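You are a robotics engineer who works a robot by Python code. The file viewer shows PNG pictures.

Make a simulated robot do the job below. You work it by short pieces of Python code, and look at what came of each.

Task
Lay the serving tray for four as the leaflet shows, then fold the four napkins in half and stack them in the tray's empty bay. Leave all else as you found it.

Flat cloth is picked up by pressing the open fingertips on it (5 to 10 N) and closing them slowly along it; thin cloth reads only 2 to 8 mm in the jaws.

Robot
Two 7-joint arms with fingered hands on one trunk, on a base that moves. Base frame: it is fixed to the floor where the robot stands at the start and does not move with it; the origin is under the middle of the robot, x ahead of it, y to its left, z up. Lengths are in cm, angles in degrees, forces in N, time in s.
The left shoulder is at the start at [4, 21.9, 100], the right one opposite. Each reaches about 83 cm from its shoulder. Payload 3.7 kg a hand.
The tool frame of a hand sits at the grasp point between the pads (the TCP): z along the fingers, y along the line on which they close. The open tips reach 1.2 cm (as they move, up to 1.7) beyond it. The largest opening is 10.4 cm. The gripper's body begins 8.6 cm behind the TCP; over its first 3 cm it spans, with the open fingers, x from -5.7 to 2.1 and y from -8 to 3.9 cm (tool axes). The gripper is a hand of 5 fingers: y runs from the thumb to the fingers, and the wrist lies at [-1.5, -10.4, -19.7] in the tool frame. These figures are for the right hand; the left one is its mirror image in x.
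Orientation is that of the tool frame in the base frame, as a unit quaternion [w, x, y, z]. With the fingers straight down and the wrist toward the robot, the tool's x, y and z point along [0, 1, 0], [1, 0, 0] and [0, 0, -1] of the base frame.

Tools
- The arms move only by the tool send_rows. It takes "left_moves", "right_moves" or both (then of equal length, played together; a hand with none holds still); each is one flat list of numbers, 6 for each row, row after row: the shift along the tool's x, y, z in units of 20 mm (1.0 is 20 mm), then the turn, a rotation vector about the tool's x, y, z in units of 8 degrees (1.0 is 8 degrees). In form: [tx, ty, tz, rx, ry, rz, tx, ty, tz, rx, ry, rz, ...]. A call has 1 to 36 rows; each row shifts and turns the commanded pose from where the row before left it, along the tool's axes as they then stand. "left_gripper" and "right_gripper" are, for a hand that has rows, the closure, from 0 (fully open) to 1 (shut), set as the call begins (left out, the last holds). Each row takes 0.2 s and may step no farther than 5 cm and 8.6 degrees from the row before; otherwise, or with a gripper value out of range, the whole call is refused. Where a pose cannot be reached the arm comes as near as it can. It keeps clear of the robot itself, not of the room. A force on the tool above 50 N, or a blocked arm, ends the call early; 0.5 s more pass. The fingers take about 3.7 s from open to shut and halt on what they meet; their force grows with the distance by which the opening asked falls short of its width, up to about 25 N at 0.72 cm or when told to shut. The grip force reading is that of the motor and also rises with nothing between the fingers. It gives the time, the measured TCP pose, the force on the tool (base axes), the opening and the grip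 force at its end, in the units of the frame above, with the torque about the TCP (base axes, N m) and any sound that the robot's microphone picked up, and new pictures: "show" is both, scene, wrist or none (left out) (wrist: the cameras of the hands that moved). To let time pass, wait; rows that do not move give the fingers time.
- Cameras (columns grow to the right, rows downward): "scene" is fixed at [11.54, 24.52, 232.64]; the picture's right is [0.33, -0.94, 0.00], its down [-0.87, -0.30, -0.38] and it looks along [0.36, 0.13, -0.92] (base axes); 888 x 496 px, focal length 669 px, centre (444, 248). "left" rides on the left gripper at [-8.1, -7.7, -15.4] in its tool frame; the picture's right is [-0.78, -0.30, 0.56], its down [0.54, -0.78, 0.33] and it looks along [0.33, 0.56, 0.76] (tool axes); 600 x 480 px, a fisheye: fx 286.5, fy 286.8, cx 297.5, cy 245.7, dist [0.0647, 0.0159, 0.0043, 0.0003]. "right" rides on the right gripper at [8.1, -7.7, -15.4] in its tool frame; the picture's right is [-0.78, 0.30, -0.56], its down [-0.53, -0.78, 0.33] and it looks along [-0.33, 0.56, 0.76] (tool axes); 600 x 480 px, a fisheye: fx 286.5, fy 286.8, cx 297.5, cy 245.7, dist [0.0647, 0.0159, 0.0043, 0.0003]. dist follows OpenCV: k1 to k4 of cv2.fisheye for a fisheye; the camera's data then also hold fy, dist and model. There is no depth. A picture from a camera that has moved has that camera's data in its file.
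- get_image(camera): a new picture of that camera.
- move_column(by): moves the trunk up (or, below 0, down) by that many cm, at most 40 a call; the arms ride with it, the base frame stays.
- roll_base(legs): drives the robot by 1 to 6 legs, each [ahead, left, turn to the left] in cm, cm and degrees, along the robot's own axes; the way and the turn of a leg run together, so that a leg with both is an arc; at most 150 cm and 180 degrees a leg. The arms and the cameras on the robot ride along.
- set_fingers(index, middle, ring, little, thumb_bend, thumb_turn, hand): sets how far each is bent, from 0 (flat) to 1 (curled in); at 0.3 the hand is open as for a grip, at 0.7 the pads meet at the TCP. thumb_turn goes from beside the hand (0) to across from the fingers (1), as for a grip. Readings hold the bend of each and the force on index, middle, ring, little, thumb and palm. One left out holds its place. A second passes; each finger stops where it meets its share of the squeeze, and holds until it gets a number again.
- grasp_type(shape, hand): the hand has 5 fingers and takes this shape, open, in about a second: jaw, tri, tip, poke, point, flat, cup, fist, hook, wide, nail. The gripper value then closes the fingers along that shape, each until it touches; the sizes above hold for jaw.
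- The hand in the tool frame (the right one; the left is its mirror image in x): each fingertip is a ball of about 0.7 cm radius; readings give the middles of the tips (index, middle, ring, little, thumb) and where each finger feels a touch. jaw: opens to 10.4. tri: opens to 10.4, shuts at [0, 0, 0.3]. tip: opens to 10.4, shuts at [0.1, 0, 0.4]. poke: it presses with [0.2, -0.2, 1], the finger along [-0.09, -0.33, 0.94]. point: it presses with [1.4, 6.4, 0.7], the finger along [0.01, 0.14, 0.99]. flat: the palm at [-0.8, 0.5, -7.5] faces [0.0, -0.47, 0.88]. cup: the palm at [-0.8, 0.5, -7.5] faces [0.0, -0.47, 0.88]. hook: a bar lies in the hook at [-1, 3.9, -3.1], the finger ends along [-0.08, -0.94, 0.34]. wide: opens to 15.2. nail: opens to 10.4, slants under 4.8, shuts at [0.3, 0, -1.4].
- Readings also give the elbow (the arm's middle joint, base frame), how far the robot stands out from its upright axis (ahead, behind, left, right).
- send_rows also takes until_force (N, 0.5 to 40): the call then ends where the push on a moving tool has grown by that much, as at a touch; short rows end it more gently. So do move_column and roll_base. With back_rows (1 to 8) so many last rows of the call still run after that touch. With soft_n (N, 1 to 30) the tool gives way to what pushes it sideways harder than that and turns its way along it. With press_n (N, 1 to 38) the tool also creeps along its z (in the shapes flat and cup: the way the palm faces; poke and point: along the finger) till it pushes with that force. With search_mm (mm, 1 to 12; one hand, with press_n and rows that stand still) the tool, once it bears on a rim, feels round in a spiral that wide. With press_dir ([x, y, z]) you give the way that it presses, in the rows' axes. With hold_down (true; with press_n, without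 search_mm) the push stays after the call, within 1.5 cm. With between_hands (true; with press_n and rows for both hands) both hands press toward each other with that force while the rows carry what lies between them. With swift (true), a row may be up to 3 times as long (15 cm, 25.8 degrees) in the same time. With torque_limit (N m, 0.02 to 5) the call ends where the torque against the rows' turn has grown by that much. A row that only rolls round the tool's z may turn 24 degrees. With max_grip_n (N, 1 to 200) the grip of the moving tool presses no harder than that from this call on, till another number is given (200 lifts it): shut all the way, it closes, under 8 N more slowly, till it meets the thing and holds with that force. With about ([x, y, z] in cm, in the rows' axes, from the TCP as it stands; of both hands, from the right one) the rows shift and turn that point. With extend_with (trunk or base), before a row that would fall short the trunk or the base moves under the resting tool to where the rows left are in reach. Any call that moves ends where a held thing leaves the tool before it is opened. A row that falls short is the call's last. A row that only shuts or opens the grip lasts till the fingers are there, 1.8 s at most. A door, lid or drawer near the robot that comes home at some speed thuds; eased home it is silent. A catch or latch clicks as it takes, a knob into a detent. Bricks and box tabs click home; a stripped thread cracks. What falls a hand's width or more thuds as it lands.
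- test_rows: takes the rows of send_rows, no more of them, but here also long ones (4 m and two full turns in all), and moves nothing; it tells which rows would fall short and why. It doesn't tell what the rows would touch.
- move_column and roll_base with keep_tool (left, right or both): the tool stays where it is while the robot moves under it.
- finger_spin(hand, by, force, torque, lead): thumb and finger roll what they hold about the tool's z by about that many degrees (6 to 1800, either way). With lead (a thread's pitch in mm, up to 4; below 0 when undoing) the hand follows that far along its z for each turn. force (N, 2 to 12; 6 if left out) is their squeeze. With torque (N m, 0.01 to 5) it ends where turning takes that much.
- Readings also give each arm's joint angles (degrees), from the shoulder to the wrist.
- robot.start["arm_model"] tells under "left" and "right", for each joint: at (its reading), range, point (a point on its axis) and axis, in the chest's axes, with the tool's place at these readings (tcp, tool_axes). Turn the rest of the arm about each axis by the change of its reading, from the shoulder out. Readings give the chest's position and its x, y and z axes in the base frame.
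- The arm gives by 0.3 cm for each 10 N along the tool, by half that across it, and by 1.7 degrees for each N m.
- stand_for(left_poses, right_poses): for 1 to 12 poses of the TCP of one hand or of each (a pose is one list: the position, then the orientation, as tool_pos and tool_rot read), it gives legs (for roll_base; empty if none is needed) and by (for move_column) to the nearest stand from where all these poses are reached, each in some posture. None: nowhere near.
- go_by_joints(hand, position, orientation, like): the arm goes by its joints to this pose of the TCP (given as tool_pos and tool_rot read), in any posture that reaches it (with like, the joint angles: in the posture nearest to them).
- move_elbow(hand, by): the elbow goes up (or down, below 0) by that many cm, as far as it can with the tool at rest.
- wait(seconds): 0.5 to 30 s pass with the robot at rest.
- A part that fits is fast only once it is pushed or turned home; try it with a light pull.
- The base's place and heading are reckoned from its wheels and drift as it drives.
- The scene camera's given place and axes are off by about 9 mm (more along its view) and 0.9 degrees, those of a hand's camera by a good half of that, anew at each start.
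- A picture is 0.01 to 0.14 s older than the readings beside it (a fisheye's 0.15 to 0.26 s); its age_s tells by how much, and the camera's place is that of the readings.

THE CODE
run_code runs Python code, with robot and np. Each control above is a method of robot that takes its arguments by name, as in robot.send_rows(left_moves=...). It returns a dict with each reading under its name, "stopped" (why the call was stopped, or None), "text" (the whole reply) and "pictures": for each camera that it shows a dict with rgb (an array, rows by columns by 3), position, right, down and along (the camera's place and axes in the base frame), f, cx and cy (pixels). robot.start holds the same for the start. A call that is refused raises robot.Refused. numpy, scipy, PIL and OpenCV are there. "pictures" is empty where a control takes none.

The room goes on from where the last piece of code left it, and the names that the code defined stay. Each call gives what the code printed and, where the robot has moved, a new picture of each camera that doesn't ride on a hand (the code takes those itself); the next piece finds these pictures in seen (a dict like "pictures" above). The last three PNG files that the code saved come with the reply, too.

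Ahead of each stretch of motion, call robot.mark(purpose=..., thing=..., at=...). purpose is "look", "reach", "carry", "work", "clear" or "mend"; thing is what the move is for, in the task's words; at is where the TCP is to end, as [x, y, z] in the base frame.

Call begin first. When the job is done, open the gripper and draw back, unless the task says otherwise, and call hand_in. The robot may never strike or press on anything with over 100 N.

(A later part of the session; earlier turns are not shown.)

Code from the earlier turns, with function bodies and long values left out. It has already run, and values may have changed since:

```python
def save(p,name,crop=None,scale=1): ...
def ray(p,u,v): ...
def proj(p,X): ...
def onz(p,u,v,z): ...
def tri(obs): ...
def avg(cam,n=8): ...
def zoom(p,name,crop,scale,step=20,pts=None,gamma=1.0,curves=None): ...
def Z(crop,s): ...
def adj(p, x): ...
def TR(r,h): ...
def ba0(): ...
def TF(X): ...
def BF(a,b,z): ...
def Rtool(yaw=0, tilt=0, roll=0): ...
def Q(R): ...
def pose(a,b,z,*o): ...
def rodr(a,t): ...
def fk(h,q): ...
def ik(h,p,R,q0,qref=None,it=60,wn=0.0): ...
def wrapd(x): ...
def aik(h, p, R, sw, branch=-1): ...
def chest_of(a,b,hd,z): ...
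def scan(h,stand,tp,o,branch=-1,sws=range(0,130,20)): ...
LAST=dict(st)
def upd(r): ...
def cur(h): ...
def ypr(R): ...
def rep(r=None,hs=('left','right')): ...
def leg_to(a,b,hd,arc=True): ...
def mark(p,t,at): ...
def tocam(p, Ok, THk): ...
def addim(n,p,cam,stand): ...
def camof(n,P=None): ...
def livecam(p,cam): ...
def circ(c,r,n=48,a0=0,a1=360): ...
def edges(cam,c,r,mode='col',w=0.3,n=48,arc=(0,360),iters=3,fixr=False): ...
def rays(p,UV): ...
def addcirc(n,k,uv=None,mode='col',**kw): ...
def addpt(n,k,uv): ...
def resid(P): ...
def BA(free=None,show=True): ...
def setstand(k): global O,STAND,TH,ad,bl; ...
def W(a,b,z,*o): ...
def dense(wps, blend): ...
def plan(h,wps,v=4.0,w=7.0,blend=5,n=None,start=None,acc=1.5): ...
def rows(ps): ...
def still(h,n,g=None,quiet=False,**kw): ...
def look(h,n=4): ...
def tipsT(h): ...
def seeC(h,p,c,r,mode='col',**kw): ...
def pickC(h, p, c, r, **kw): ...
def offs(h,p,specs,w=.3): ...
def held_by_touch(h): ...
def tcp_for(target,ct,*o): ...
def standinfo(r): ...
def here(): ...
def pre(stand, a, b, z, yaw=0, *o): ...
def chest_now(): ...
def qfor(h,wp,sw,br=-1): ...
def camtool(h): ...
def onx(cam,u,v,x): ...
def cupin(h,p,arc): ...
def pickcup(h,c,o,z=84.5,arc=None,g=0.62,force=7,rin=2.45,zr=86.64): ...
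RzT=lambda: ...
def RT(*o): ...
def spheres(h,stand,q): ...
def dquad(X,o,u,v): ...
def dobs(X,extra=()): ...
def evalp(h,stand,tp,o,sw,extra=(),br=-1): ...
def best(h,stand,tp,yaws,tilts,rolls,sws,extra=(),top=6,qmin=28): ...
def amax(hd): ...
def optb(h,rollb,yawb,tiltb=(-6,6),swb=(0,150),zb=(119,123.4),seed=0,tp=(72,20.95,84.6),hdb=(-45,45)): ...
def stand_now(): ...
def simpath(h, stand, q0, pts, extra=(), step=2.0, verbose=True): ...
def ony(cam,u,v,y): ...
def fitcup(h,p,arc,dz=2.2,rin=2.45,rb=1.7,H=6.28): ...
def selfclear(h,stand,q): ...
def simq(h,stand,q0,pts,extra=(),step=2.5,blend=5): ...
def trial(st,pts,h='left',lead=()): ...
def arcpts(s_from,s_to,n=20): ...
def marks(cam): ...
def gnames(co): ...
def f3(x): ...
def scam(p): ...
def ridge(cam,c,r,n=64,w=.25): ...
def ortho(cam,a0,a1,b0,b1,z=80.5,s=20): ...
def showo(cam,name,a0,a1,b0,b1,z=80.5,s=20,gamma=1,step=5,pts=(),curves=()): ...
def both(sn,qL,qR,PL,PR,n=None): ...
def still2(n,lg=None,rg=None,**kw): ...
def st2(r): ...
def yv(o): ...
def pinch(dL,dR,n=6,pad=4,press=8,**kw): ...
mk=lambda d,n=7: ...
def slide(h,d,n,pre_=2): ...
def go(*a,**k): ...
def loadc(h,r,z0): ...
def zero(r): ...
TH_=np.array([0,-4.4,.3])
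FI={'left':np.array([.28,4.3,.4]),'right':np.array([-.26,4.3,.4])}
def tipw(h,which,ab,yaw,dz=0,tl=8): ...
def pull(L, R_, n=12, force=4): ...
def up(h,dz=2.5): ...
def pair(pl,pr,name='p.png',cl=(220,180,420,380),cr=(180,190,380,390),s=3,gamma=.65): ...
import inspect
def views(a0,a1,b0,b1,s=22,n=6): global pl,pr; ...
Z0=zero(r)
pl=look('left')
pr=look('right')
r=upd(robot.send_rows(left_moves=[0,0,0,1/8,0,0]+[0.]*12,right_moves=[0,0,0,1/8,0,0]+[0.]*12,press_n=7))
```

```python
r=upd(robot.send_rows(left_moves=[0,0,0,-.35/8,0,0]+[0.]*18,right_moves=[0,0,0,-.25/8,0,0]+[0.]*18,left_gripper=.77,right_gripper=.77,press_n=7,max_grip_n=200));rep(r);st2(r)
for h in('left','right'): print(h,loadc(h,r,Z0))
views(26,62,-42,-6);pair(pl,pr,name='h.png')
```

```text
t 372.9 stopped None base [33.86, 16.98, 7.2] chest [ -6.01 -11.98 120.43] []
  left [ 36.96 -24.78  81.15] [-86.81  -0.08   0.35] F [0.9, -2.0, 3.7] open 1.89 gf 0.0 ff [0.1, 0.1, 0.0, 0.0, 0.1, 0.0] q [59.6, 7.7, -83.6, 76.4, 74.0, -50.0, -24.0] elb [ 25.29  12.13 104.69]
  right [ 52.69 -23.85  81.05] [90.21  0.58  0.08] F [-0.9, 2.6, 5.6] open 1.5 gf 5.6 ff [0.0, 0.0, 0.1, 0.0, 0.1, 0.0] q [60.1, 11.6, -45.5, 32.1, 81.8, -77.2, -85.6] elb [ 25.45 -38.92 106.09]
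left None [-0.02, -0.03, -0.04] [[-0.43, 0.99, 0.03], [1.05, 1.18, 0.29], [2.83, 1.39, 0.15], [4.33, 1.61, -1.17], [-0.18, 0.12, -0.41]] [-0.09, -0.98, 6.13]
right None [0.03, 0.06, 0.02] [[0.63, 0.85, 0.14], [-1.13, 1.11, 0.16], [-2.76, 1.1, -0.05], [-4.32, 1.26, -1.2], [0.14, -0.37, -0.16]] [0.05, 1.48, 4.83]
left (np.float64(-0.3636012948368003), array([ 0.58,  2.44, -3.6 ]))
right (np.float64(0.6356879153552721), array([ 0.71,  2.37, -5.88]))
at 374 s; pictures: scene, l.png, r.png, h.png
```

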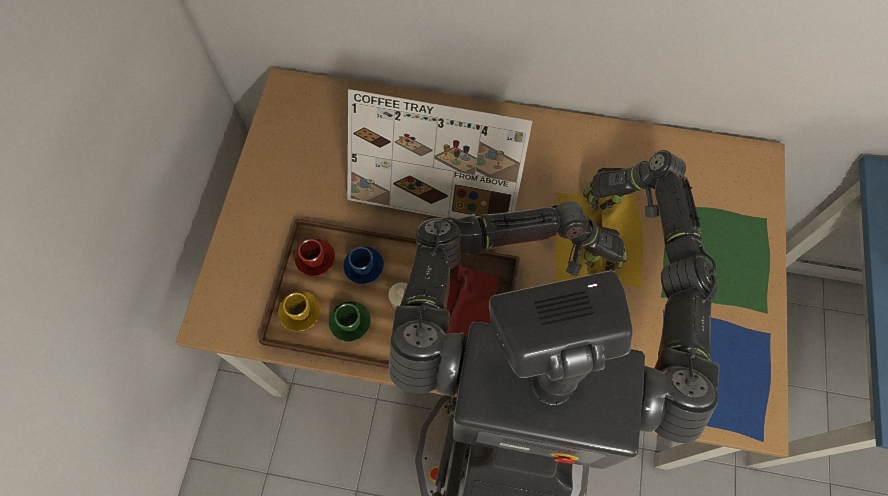

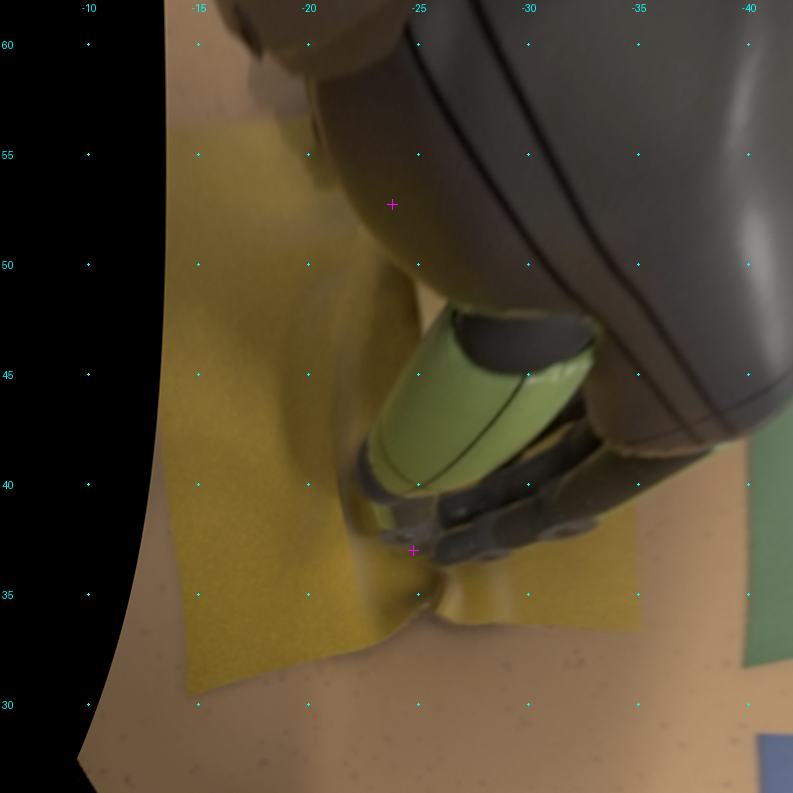

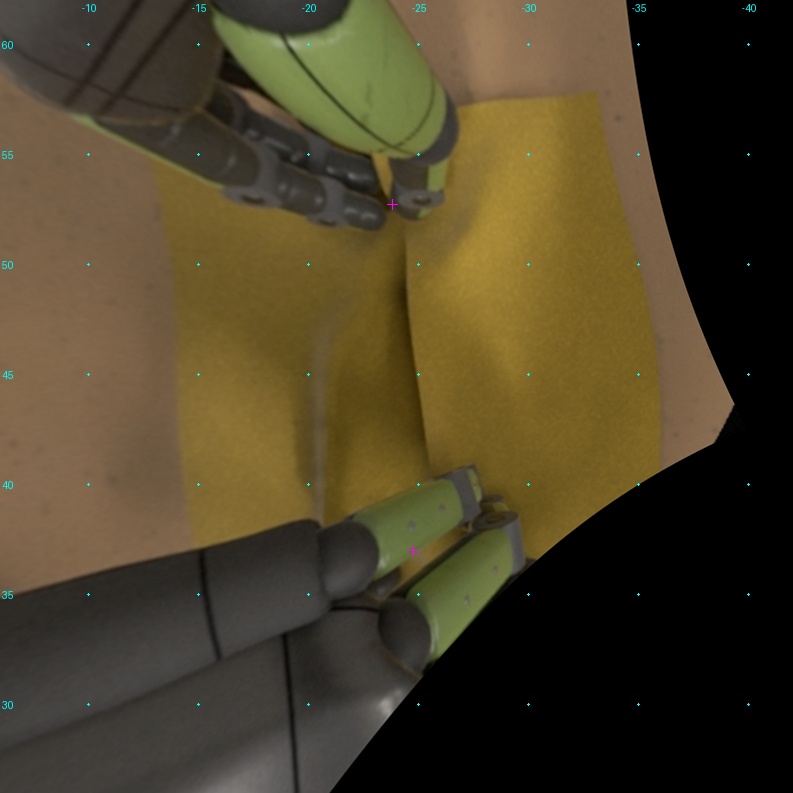

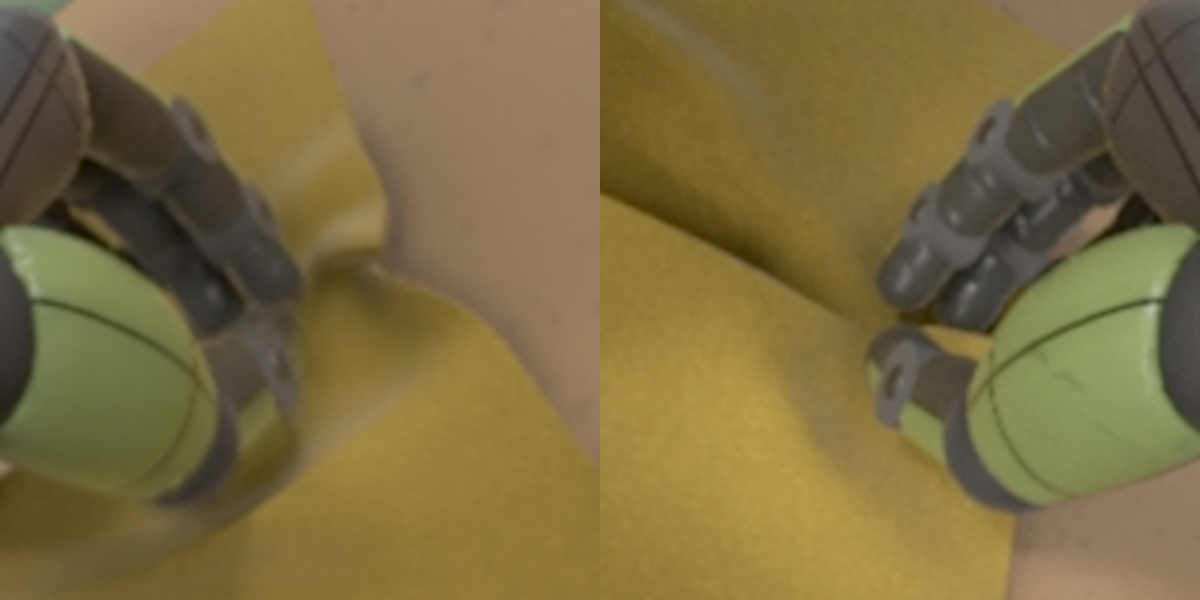

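```python
r=upd(robot.wait(seconds=.5));rep(r);st2(r)
views(26,62,-42,-6);pair(pl,pr,name='h.png',cl=(250,200,410,360),cr=(200,200,360,360),s=4)
```

```text
t 374.8 stopped None base [33.86, 16.98, 7.2] chest [ -6.1  -11.94 120.44] []
  left [ 36.95 -24.83  81.43] [-86.81  -0.07   0.47] F [0.4, -1.7, 7.1] open 2.34 gf 0.1 ff [0.1, 0.0, 0.0, 0.1, 1.3, 0.0] q [59.9, 7.6, -83.5, 76.5, 74.0, -50.3, -23.8] elb [ 25.38  12.09 104.81]
  right [ 52.64 -23.82  81.18] [90.21  0.56 -0.15] F [0.0, 3.1, 6.6] open 0.98 gf 1.0 ff [0.1, 0.0, 0.0, 0.1, 0.0, 0.0] q [60.0, 11.7, -45.5, 32.5, 81.8, -77.2, -85.4] elb [ 25.43 -39.01 105.99]
left [None, None, None, None, [-0.24, -2.45, 1.27]] [0.07, 0.02, -0.02] [[-0.64, 2.19, 0.36], [1.08, 1.99, 0.48], [2.73, 1.88, 0.12], [4.25, 2.13, -1.2], [-0.01, -2.19, 0.33]] [0.05, -1.3, 7.44]
right None [-0.03, 0.01, 0.03] [[0.55, 0.85, 0.31], [-1.07, 1.07, 0.31], [-2.85, 0.49, 0.16], [-4.25, 0.73, -1.22], [-0.03, -0.96, 0.27]] [0.0, 3.05, 6.61]
at 375 s; pictures: scene, l.png, r.png, h.png
```

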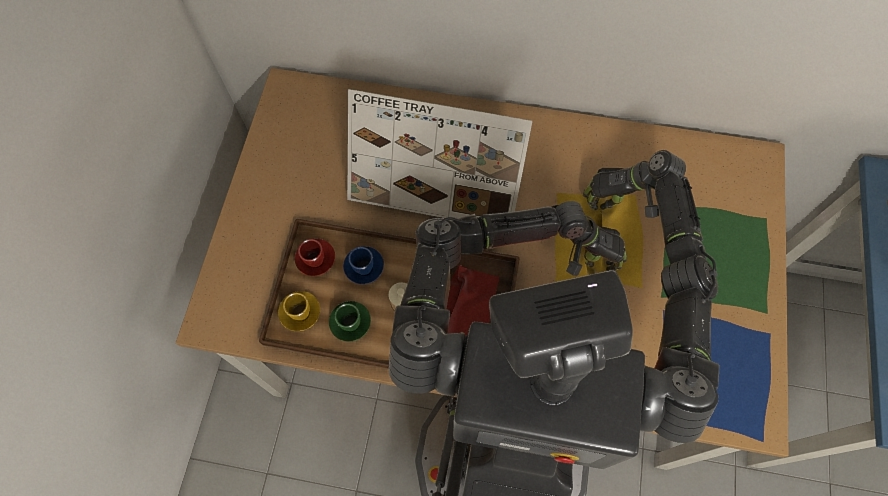

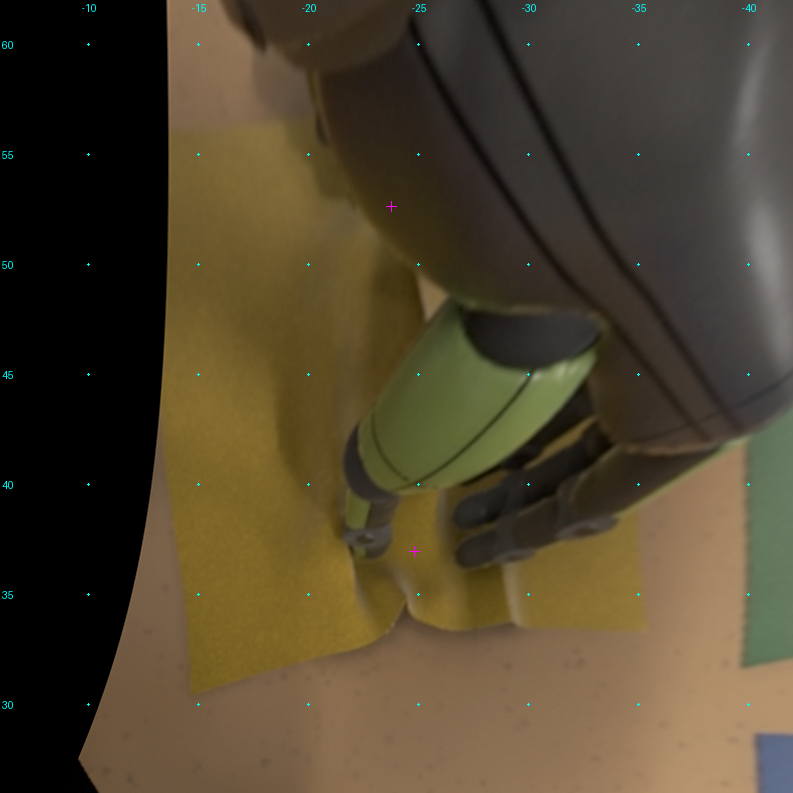

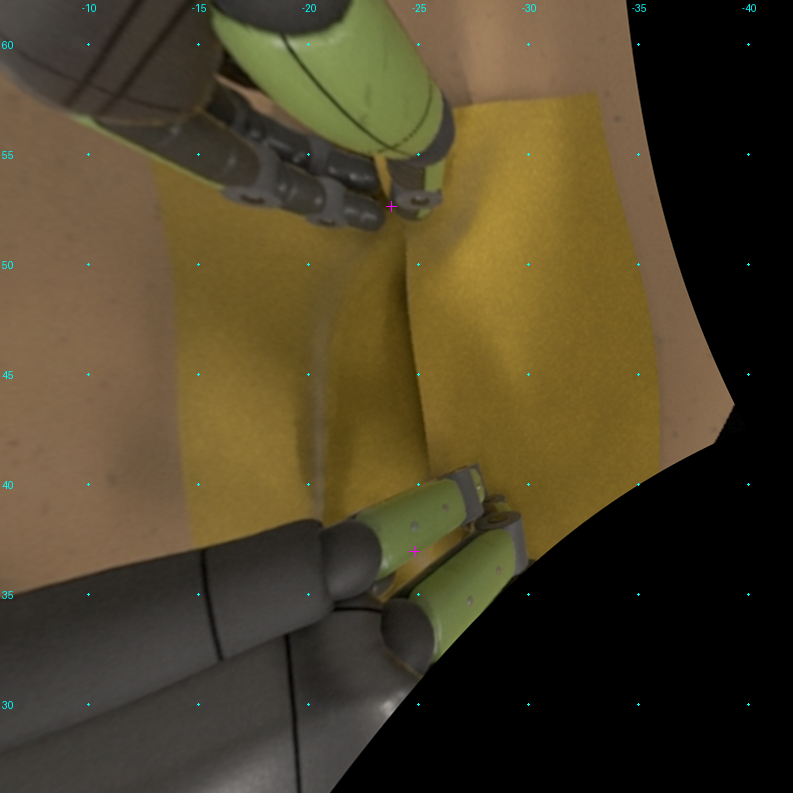

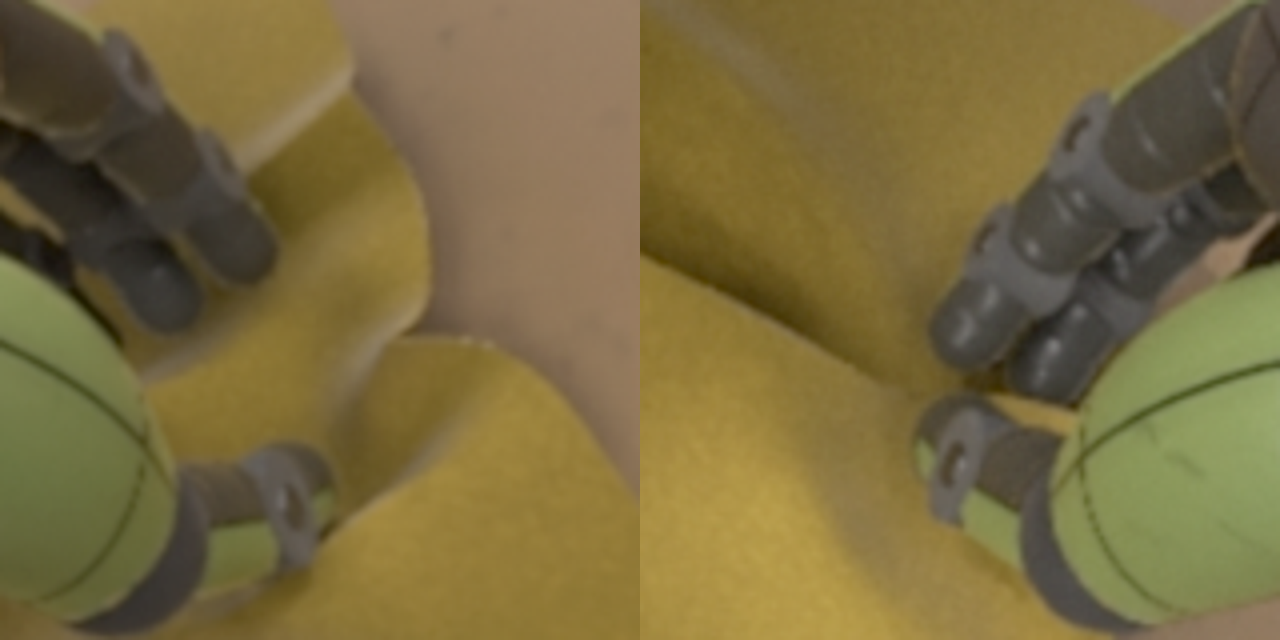

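```python
sn=stand_now();qL=np.array(LAST['left_joint angles']);qR=np.array(LAST['right_joint angles'])
both(sn,qL,qR,[(37,-24.8,81.4,-87,0,0),(37,-24,84,-88,2,0),(42.5,-19,83.5,-88,6,0),(42.5,-19,81.7,-88,6,0),(42.5,-16.5,81.7,-88,6,0)],
 [(52.6,-23.8,81.2,90,0,0),(52.6,-25,84,90,2,0),(47,-30.5,83.5,90,6,0),(46,-31,81.7,90,6,0),(46,-33.5,81.7,90,6,0)]);
```

```text
   L q[57, 18, -75, 72, 91, -51, -49] marg 33 err 0.0 self 17.0 dq 6 
   R q[45, 32, -38, 60, 90, -82, -83] marg 33 err 0.0 self 18.7 dq 8 arms -1.5
at 375 s; pictures: none, as the robot has not moved
```

```python
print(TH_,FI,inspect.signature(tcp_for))
def tp(h,ab,yaw,dz=0,y=-1.95,tl=6):
    o=(yaw,tl,0);p=tcp_for([ab[0],ab[1],(80.98 if h=='left' else 80.9)+dz],np.array([0,y,.3]),*o);return (*p,*o)
for aL,aR in[(41,47),(40,48),(42,46),(43,44)]:
    PL=[(37,-24.8,81.4,-87,0,0),(37,-24,84,-88,2,0),tp('left',(aL,-15.3),-88,2.2),tp('left',(aL,-15.3),-88),tp('left',(aL,-12.7),-88)]
    PR=[(52.6,-23.8,81.2,90,0,0),(52.6,-27,84,90,2,0),tp('right',(aR,-34.2),90,2.2),tp('right',(aR,-34.2),90),tp('right',(aR,-36.8),90)]
    print(aL,aR,np.round(PL[3],1),np.round(PR[3],1));both(sn,qL,qR,PL,PR)
```

```text
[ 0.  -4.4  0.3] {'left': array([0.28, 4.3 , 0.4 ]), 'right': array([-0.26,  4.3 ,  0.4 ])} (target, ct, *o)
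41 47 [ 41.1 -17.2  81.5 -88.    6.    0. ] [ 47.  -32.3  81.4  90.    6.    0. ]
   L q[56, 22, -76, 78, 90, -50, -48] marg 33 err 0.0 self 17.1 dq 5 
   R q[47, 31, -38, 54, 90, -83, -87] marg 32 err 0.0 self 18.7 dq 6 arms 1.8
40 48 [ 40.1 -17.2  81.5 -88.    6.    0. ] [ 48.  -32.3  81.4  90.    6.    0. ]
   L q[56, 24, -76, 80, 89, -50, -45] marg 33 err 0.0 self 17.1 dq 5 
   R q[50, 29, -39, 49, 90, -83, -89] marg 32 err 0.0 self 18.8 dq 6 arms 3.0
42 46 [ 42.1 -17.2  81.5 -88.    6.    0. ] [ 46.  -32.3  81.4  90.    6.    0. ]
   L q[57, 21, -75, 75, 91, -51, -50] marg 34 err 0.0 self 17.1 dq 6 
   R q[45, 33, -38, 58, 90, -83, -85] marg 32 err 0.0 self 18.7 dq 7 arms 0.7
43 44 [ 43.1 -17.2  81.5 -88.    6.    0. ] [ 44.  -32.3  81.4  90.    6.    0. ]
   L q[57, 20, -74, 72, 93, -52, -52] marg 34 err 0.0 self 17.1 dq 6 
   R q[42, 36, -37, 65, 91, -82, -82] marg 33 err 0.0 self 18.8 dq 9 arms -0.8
at 375 s; pictures: none, as the robot has not moved
```

```python
mark('mend','yellow napkin',(41,-17.2,83.5))
r=go(left=[W(37,-24.8,84.2,-87,1,0),W(38,-20,84.5,-88,4,0),W(*tp('left',(41,-15.3),-88,2))],right=[W(52.6,-23.9,84.2,90,1,0),W(51,-29.5,84.5,90,4,0),W(*tp('right',(47,-34.2),90,2))],lg=.72,rg=.72,v=2.2,acc=.8,blend=2);st2(r)
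Z0=zero(r)
views(26,62,-42,-6)
```

```text
t 377.7 stopped None base [33.86, 16.98, 7.2] chest [ -5.93 -12.02 120.46] []
  left [ 41.07 -17.12  83.09] [-88.16   5.85  -0.24] F [-0.1, -0.2, -0.1] open 2.76 gf 0.1 ff [0.0, 0.0, 0.1, 0.0, 0.0, 0.0] q [57.9, 19.2, -75.2, 77.5, 87.8, -51.8, -43.2] elb [ 23.98  18.44 104.71]
  right [ 46.99 -32.48  82.98] [89.99  5.74 -0.02] F [0.4, 0.6, 0.0] open 2.94 gf 0.0 ff [0.0, 0.0, 0.0, 0.0, 0.0, 0.0] q [47.2, 30.4, -37.7, 59.3, 88.1, -83.3, -81.2] elb [ 19.21 -48.91 102.71]
left None [0.03, 0.01, -0.02] [[-0.56, 2.18, 0.36], [1.1, 2.16, 0.34], [2.85, 2.16, 0.04], [4.3, 2.39, -1.18], [-0.07, -2.3, 0.32]] None
right None [-0.08, 0.05, 0.05] [[0.53, 2.18, 0.33], [-1.08, 2.11, 0.4], [-2.82, 2.19, 0.04], [-4.25, 2.46, -1.26], [0.01, -2.33, 0.27]] None
at 378 s; pictures: scene, l.png, r.png, h.png
```

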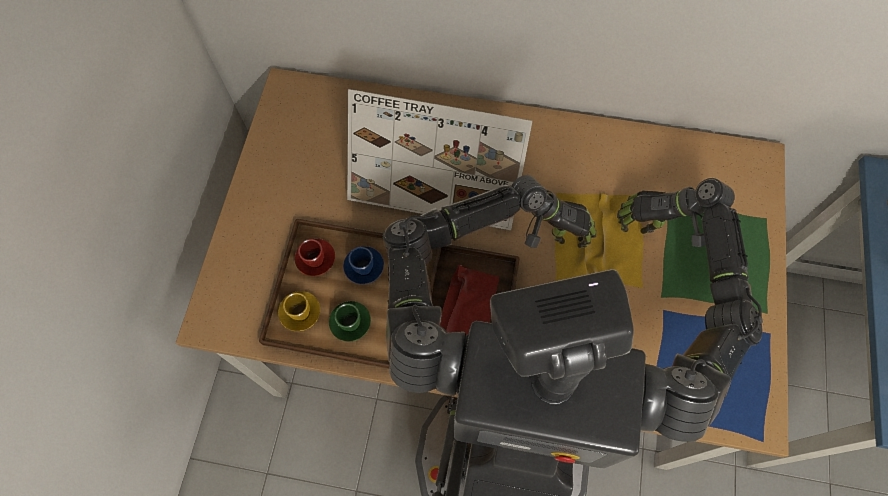

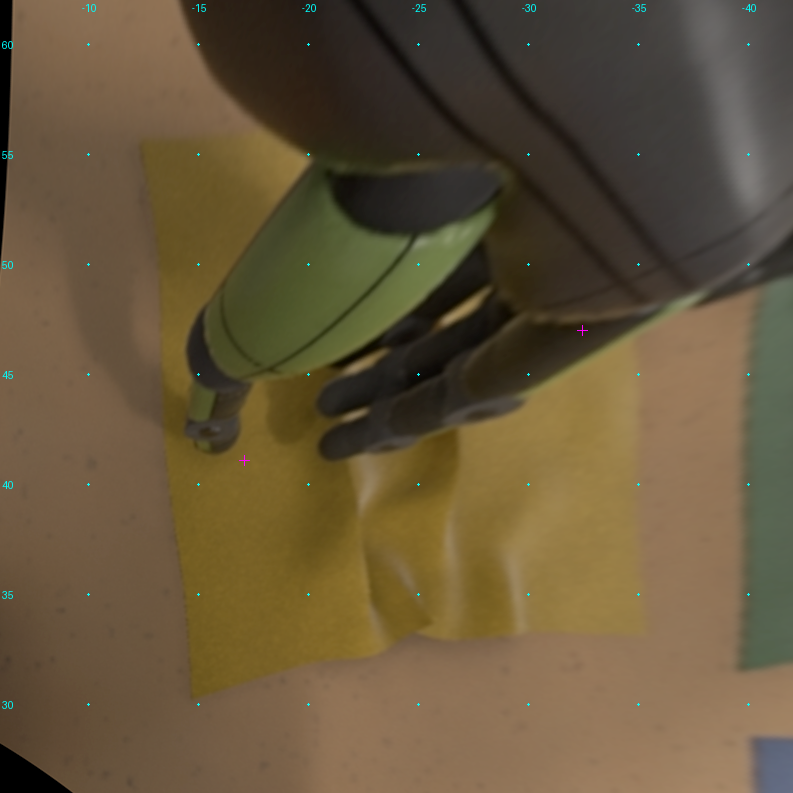

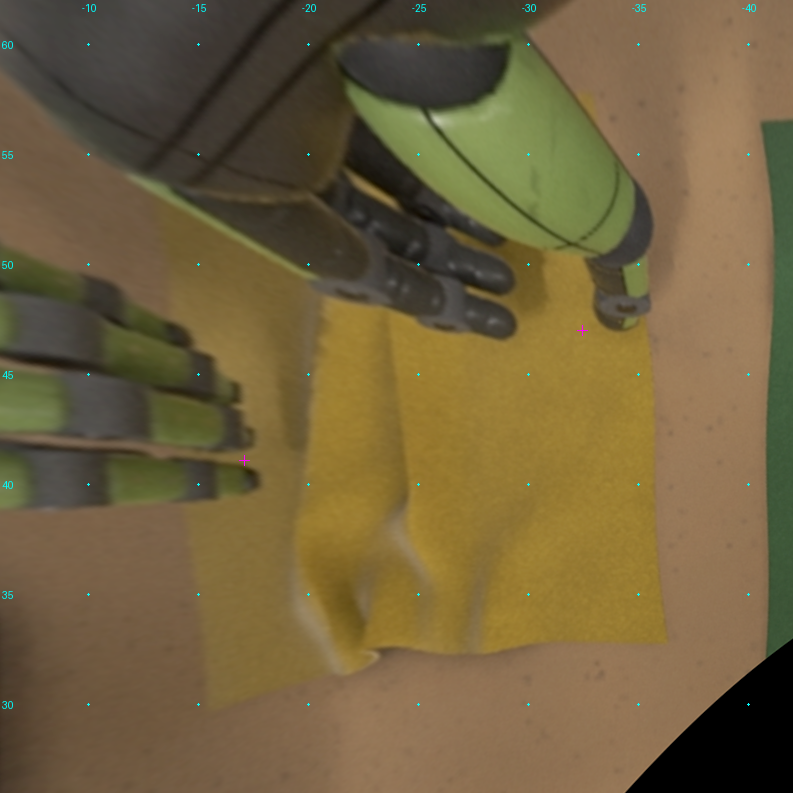

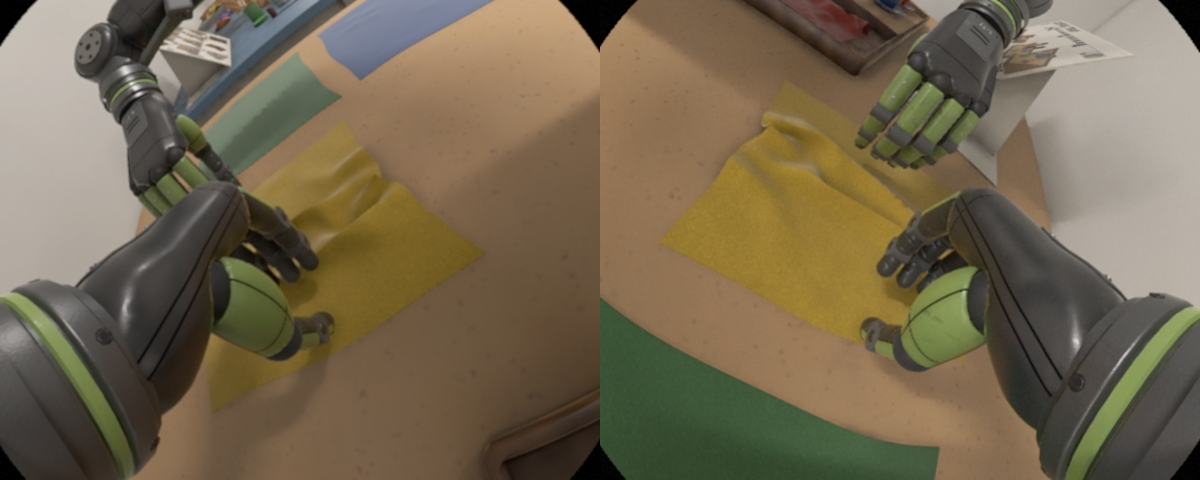

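```python
mark('mend','yellow napkin',(41,-14.7,81.5))
r=go(left=[W(*tp('left',(41,-15.1),-88,.15,-2.3))],right=[W(*tp('right',(47,-34.0),90,.15,-2.3))],n=3,quiet=True)
r=still2(1,press_n=4)
def flat_rows(h,d,n,pre_=1):
    R=cur(h)[1];v=R.T@(BF(d[0],d[1],0)-BF(0,0,0))/2/n
    return [0.]*6*pre_+[float(v[0]),float(v[1]),float(v[2]),0,0,0]*n
r=upd(robot.send_rows(left_moves=flat_rows('left',(-.3,2.6),7),right_moves=flat_rows('right',(.3,-2.5),7),press_n=4));rep(r)
views(26,62,-42,-6)
```

```text
t 379.5 stopped None base [33.86, 16.98, 7.2] chest [ -6.01 -11.98 120.43] []
  left [ 41.09 -17.26  81.64] [-87.73   5.78   0.32] F [-0.4, 0.6, 2.4] open 2.97 gf 0.0 ff [0.1, 0.0, 0.1, 0.0, 1.9, 0.1] q [56.6, 18.4, -75.6, 76.1, 86.6, -50.4, -43.8] elb [ 23.72  18.06 103.99]
  right [ 46.97 -31.74  81.52] [89.98  6.2   0.06] F [0.3, 0.6, 1.3] open 2.94 gf 0.0 ff [0.1, 0.0, 0.0, 0.0, 0.1, 0.0] q [46.6, 28.9, -37.9, 57.0, 87.8, -82.0, -82.9] elb [ 19.22 -48.19 102.08]
t 381.6 stopped None base [33.86, 16.98, 7.2] chest [ -6.1  -11.98 120.45] []
  left [ 40.65 -15.14  81.65] [-87.73   6.01   0.3 ] F [1.1, -4.9, 6.2] open 2.83 gf 0.0 ff [0.0, 0.0, 0.0, 0.0, 4.7, 0.0] q [55.6, 22.0, -74.6, 78.8, 87.6, -50.8, -45.4] elb [ 22.97  19.99 103.9 ]
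  right [ 47.22 -33.94  81.49] [89.99  6.32  0.05] F [-1.0, 4.6, 5.9] open 2.97 gf 0.0 ff [0.0, 0.1, 0.0, 0.0, 0.0, 0.0] q [47.6, 29.6, -37.1, 53.2, 88.6, -83.6, -86.6] elb [ 19.46 -48.53 102.71]
at 382 s; pictures: scene, l.png, r.png, h.png
```

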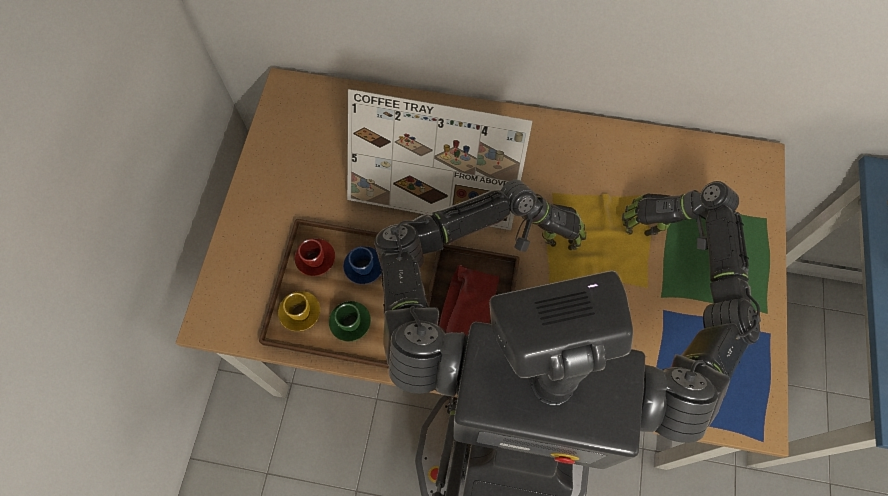

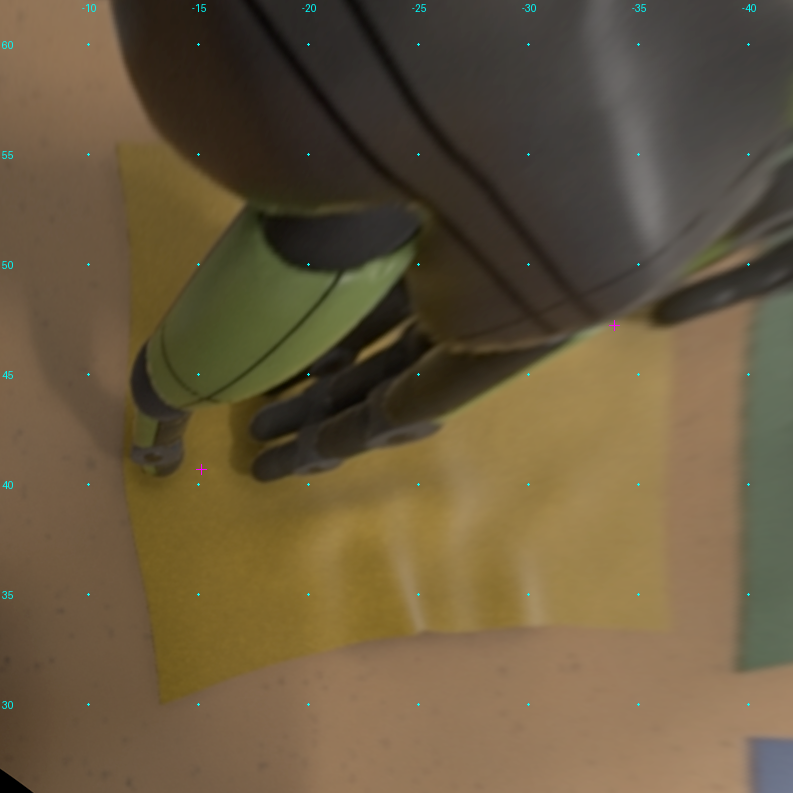

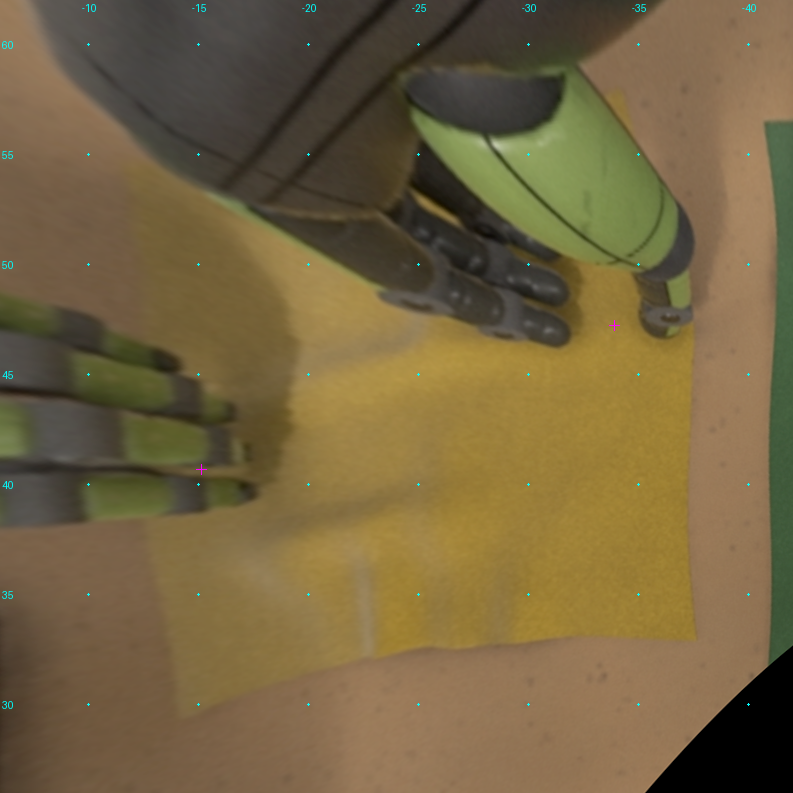

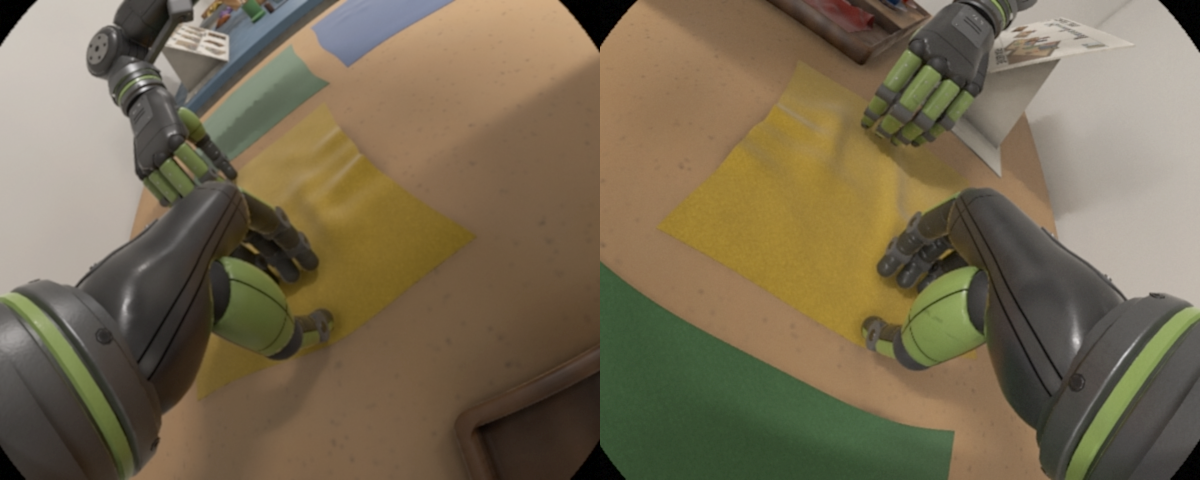

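```python
mark('reach','yellow napkin',(37,-26,83))
r=go(left=[W(40.7,-15.3,84,-88,5,0),W(37.3,-20,84.5,-86,2,0),W(37,-26,83.2,-85,0,0)],right=[W(47.2,-33.8,84,90,5,0),W(51.5,-29,84.5,90,2,0),W(52.3,-22,83.2,90,.3,0)],lg=.45,rg=.45,v=2.4,acc=.8,blend=2);st2(r)
Z0=zero(r)
views(26,62,-42,-6)
ps=avg('scene',6);showo(scam(ps),'h.png',26,62,-42,-6,z=80.5,s=22,gamma=.8)
```

```text
t 384.7 stopped None base [33.86, 16.98, 7.2] chest [ -5.89 -11.99 120.52] []
  left [ 37.07 -25.67  82.84] [-85.3   -0.17  -0.56] F [-0.1, 0.2, -0.1] open 5.77 gf 0.2 ff [0.0, 0.1, 0.0, 0.1, 0.0, 0.0] q [60.2, 6.6, -81.6, 77.0, 72.6, -52.5, -20.6] elb [ 25.51  11.6  105.01]
  right [ 52.4  -22.42  82.76] [89.52  0.14  0.34] F [0.1, 0.5, -0.1] open 5.71 gf 0.0 ff [0.0, 0.0, 0.0, 0.0, 0.0, 0.1] q [58.6, 12.1, -43.3, 39.7, 78.2, -78.6, -78.9] elb [ 25.11 -39.29 105.5 ]
left None [-0.02, 0.01, 0.0] [[-0.56, 3.48, 0.36], [1.09, 3.44, 0.36], [2.75, 3.58, -0.04], [4.35, 3.71, -1.2], [-0.01, -3.69, 0.28]] None
right None [-0.05, 0.01, 0.03] [[0.58, 3.52, 0.42], [-1.12, 3.65, 0.41], [-2.8, 3.59, -0.02], [-4.33, 3.8, -1.19], [-0.04, -3.65, 0.25]] None
at 385 s; pictures: scene, l.png, r.png, h.png
```

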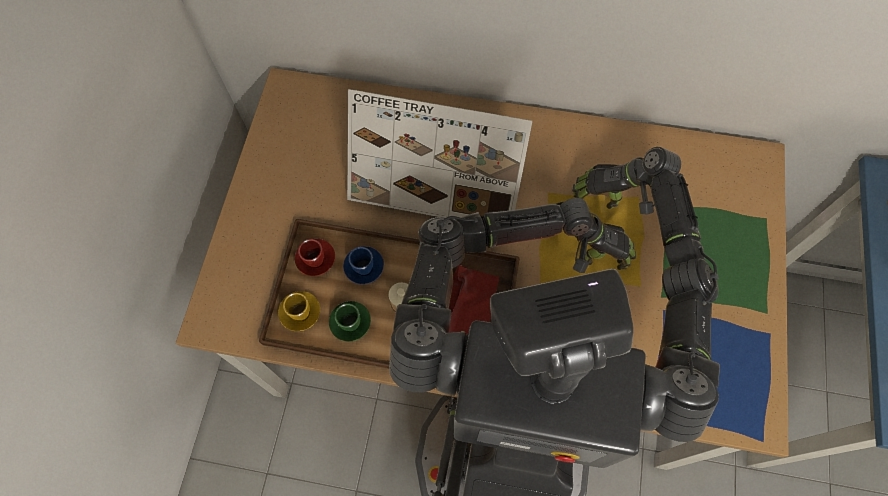

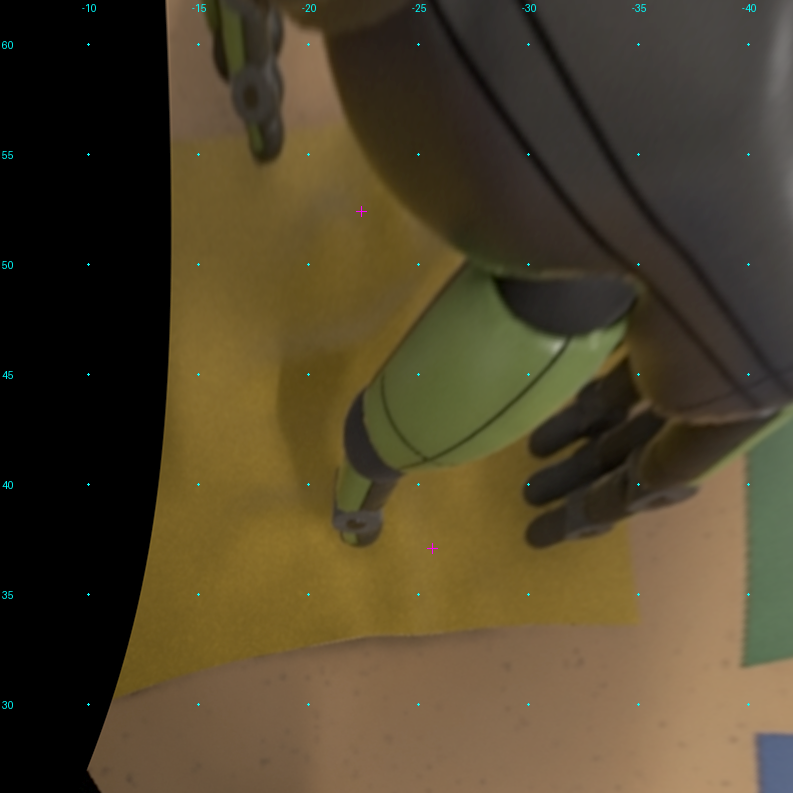

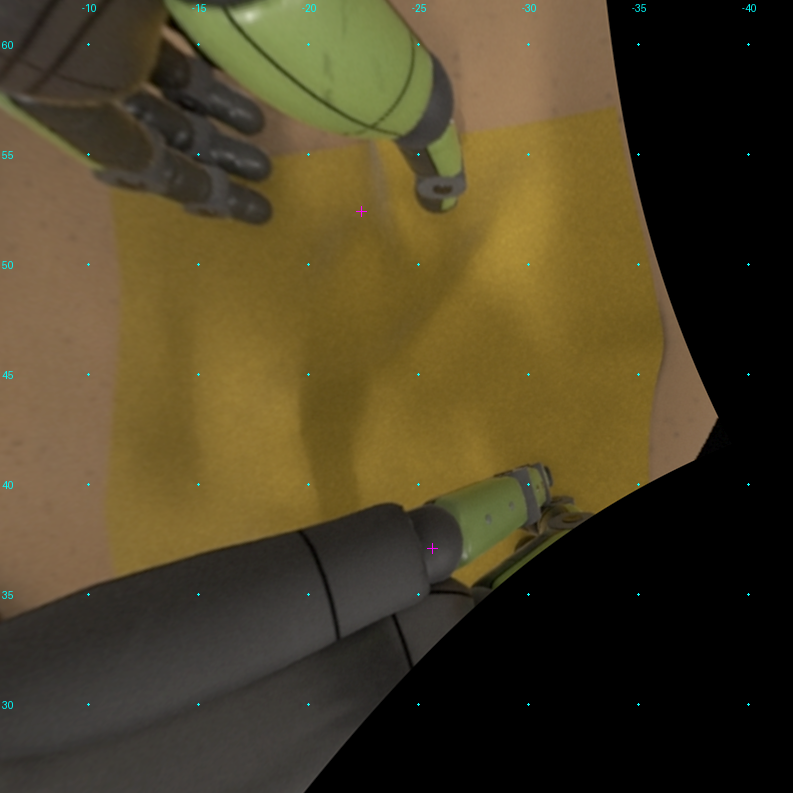

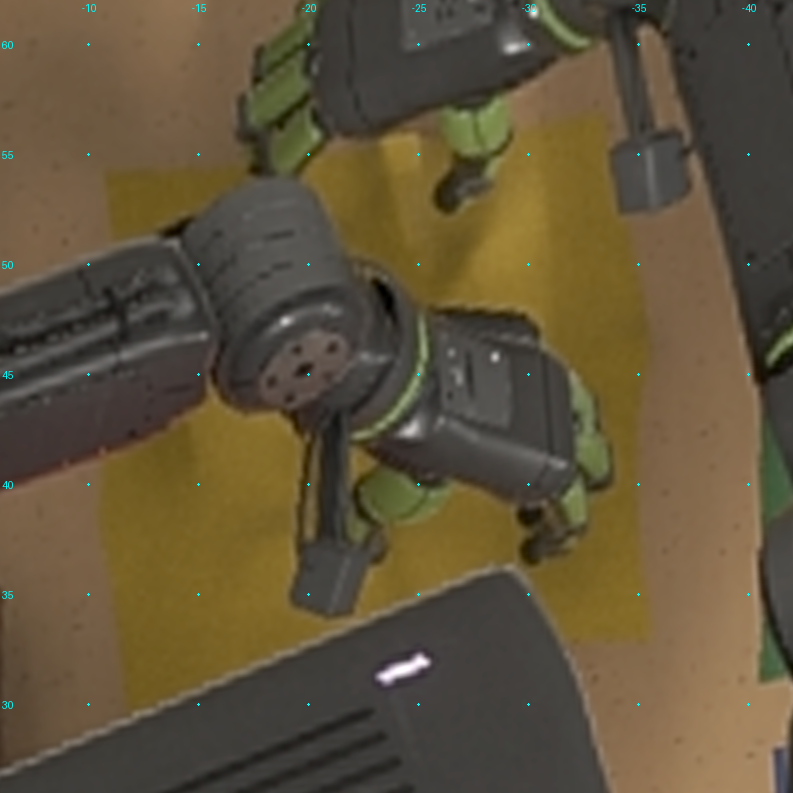

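```python
mark('reach','yellow napkin',(37.3,-25,81.3))
r=go(left=[W(37.3,-25.0,82.3,-85,0.05,0),W(37.3,-25.0,81.35,-85,0.05,0)],right=[W(51.3,-20.6,82.3,90,.45,0),W(51.3,-20.6,81.25,90,.45,0)],v=1.2,acc=.5,blend=.7,quiet=True)
mark('work','yellow napkin',(37.3,-25,81.3))
r=still2(3,press_n=5);st2(r)
for h in('left','right'): print(h,loadc(h,r,Z0))
pl=look('left');pr=look('right');pair(pl,pr)
```

```text
t 387.3 stopped None base [33.86, 16.98, 7.2] chest [ -6.11 -11.96 120.52] []
  left [ 37.31 -25.07  81.34] [-84.73  -0.08   0.35] F [-0.5, 0.7, 5.9] open 5.71 gf 0.0 ff [0.1, 0.0, 0.1, 0.1, 0.0, 0.1] q [58.7, 7.1, -82.0, 76.0, 71.4, -50.7, -21.7] elb [ 25.04  11.86 104.29]
  right [ 51.24 -20.54  81.22] [90.21  0.32 -0.37] F [-0.8, -0.3, 5.2] open 5.71 gf 0.1 ff [0.0, 0.0, 0.1, 0.1, 0.0, 0.0] q [55.8, 11.4, -43.8, 42.6, 77.0, -76.4, -77.7] elb [ 24.33 -38.88 104.1 ]
left None [0.24, 0.08, 0.01] [[-0.56, 3.48, 0.36], [1.09, 3.44, 0.36], [2.75, 3.58, -0.04], [4.35, 3.71, -1.2], [-0.01, -3.69, 0.28]] [-0.2, 0.46, 4.63]
right None [-0.2, 0.02, 0.04] [[0.58, 3.52, 0.42], [-1.16, 3.48, 0.34], [-2.8, 3.59, -0.02], [-4.33, 3.8, -1.19], [-0.06, -3.79, 0.31]] [-0.54, -0.31, 4.0]
left (np.float64(-4.376950631031428), array([-0.24, -0.58, -6.  ]))
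right (np.float64(-2.6406496134773487), array([ 0.96, -0.64, -5.31]))
at 387 s; pictures: scene, p.png
```

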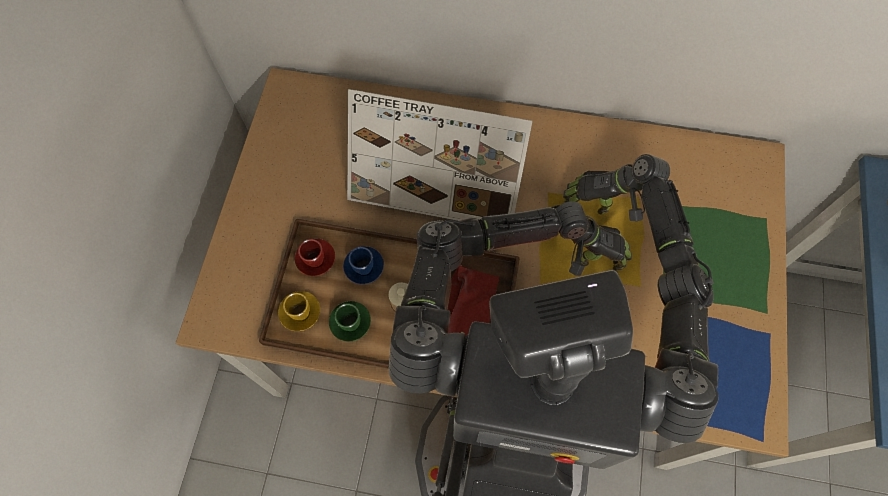

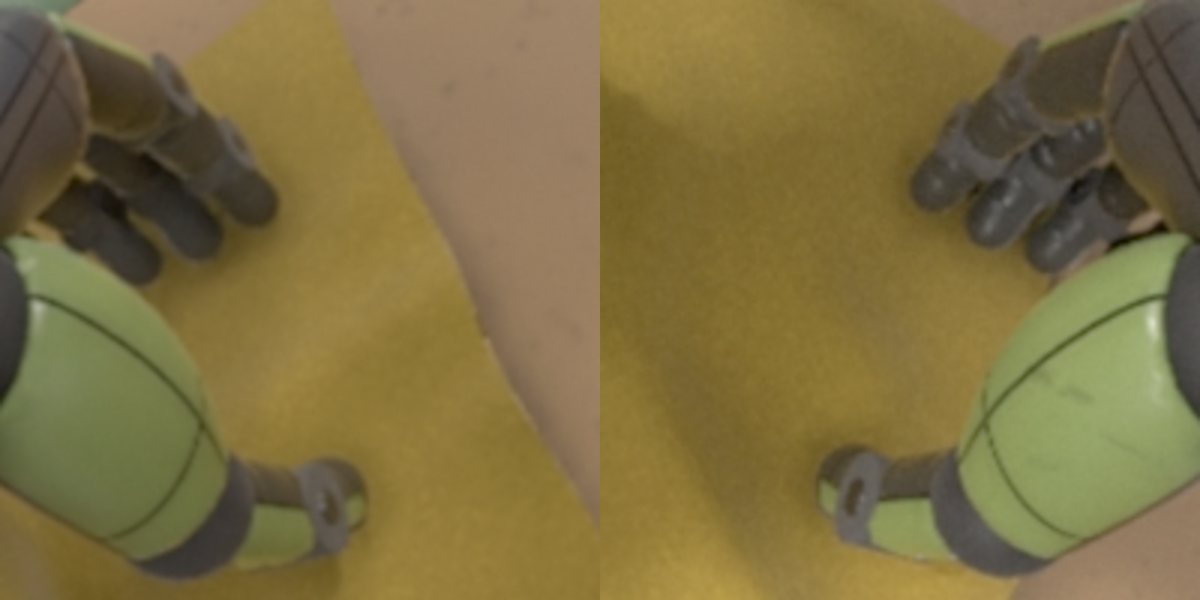

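```python
r=upd(robot.send_rows(left_moves=[0,0,0,.5/8,0,0]+[0.]*18,right_moves=[0,0,0,.1/8,0,0]+[0.]*18,left_gripper=.61,right_gripper=.61,press_n=5,max_grip_n=200));rep(r);st2(r)
for h in('left','right'): print(h,loadc(h,r,Z0))
look('left',1);look('left',1)
views(26,62,-42,-6);pair(pl,pr,name='h.png')
```

```text
t 388.6 stopped None base [33.86, 16.98, 7.3] chest [ -6.02 -11.92 120.53] []
  left [ 37.3  -24.88  81.29] [-84.73  -0.42   0.39] F [0.3, 0.1, 0.6] open 3.88 gf 19.5 ff [0.1, 0.1, 0.0, 0.0, 0.0, 0.0] q [58.7, 7.2, -82.1, 76.3, 71.1, -50.9, -21.3] elb [ 25.06  11.94 104.39]
  right [ 51.23 -20.44  81.03] [90.21  0.43 -0.37] F [0.4, 1.5, 2.1] open 2.24 gf 5.6 ff [0.1, 0.1, 0.0, 0.0, 0.0, 0.0] q [55.6, 11.4, -43.7, 42.5, 77.0, -76.3, -77.8] elb [ 24.34 -38.76 104.09]
left None [-0.02, 0.03, -0.03] [[-0.63, 2.19, 0.31], [1.04, 2.63, 0.27], [2.79, 2.43, 0.04], [4.2, 2.6, -1.22], [0.01, -2.3, 0.16]] [-0.34, 0.57, 5.6]
right None [0.0, 0.02, 0.04] [[0.48, 1.12, 0.16], [-1.12, 1.7, 0.23], [-2.82, 1.71, -0.03], [-4.3, 1.82, -1.25], [0.26, -0.63, -0.22]] [0.06, -0.14, 2.83]
left (np.float64(-0.8795857035280746), array([ 0.37,  0.18, -0.7 ]))
right (np.float64(1.8399510571643376), array([-0.44,  0.97, -2.19]))
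at 390 s; pictures: scene, l.png, r.png, h.png
```

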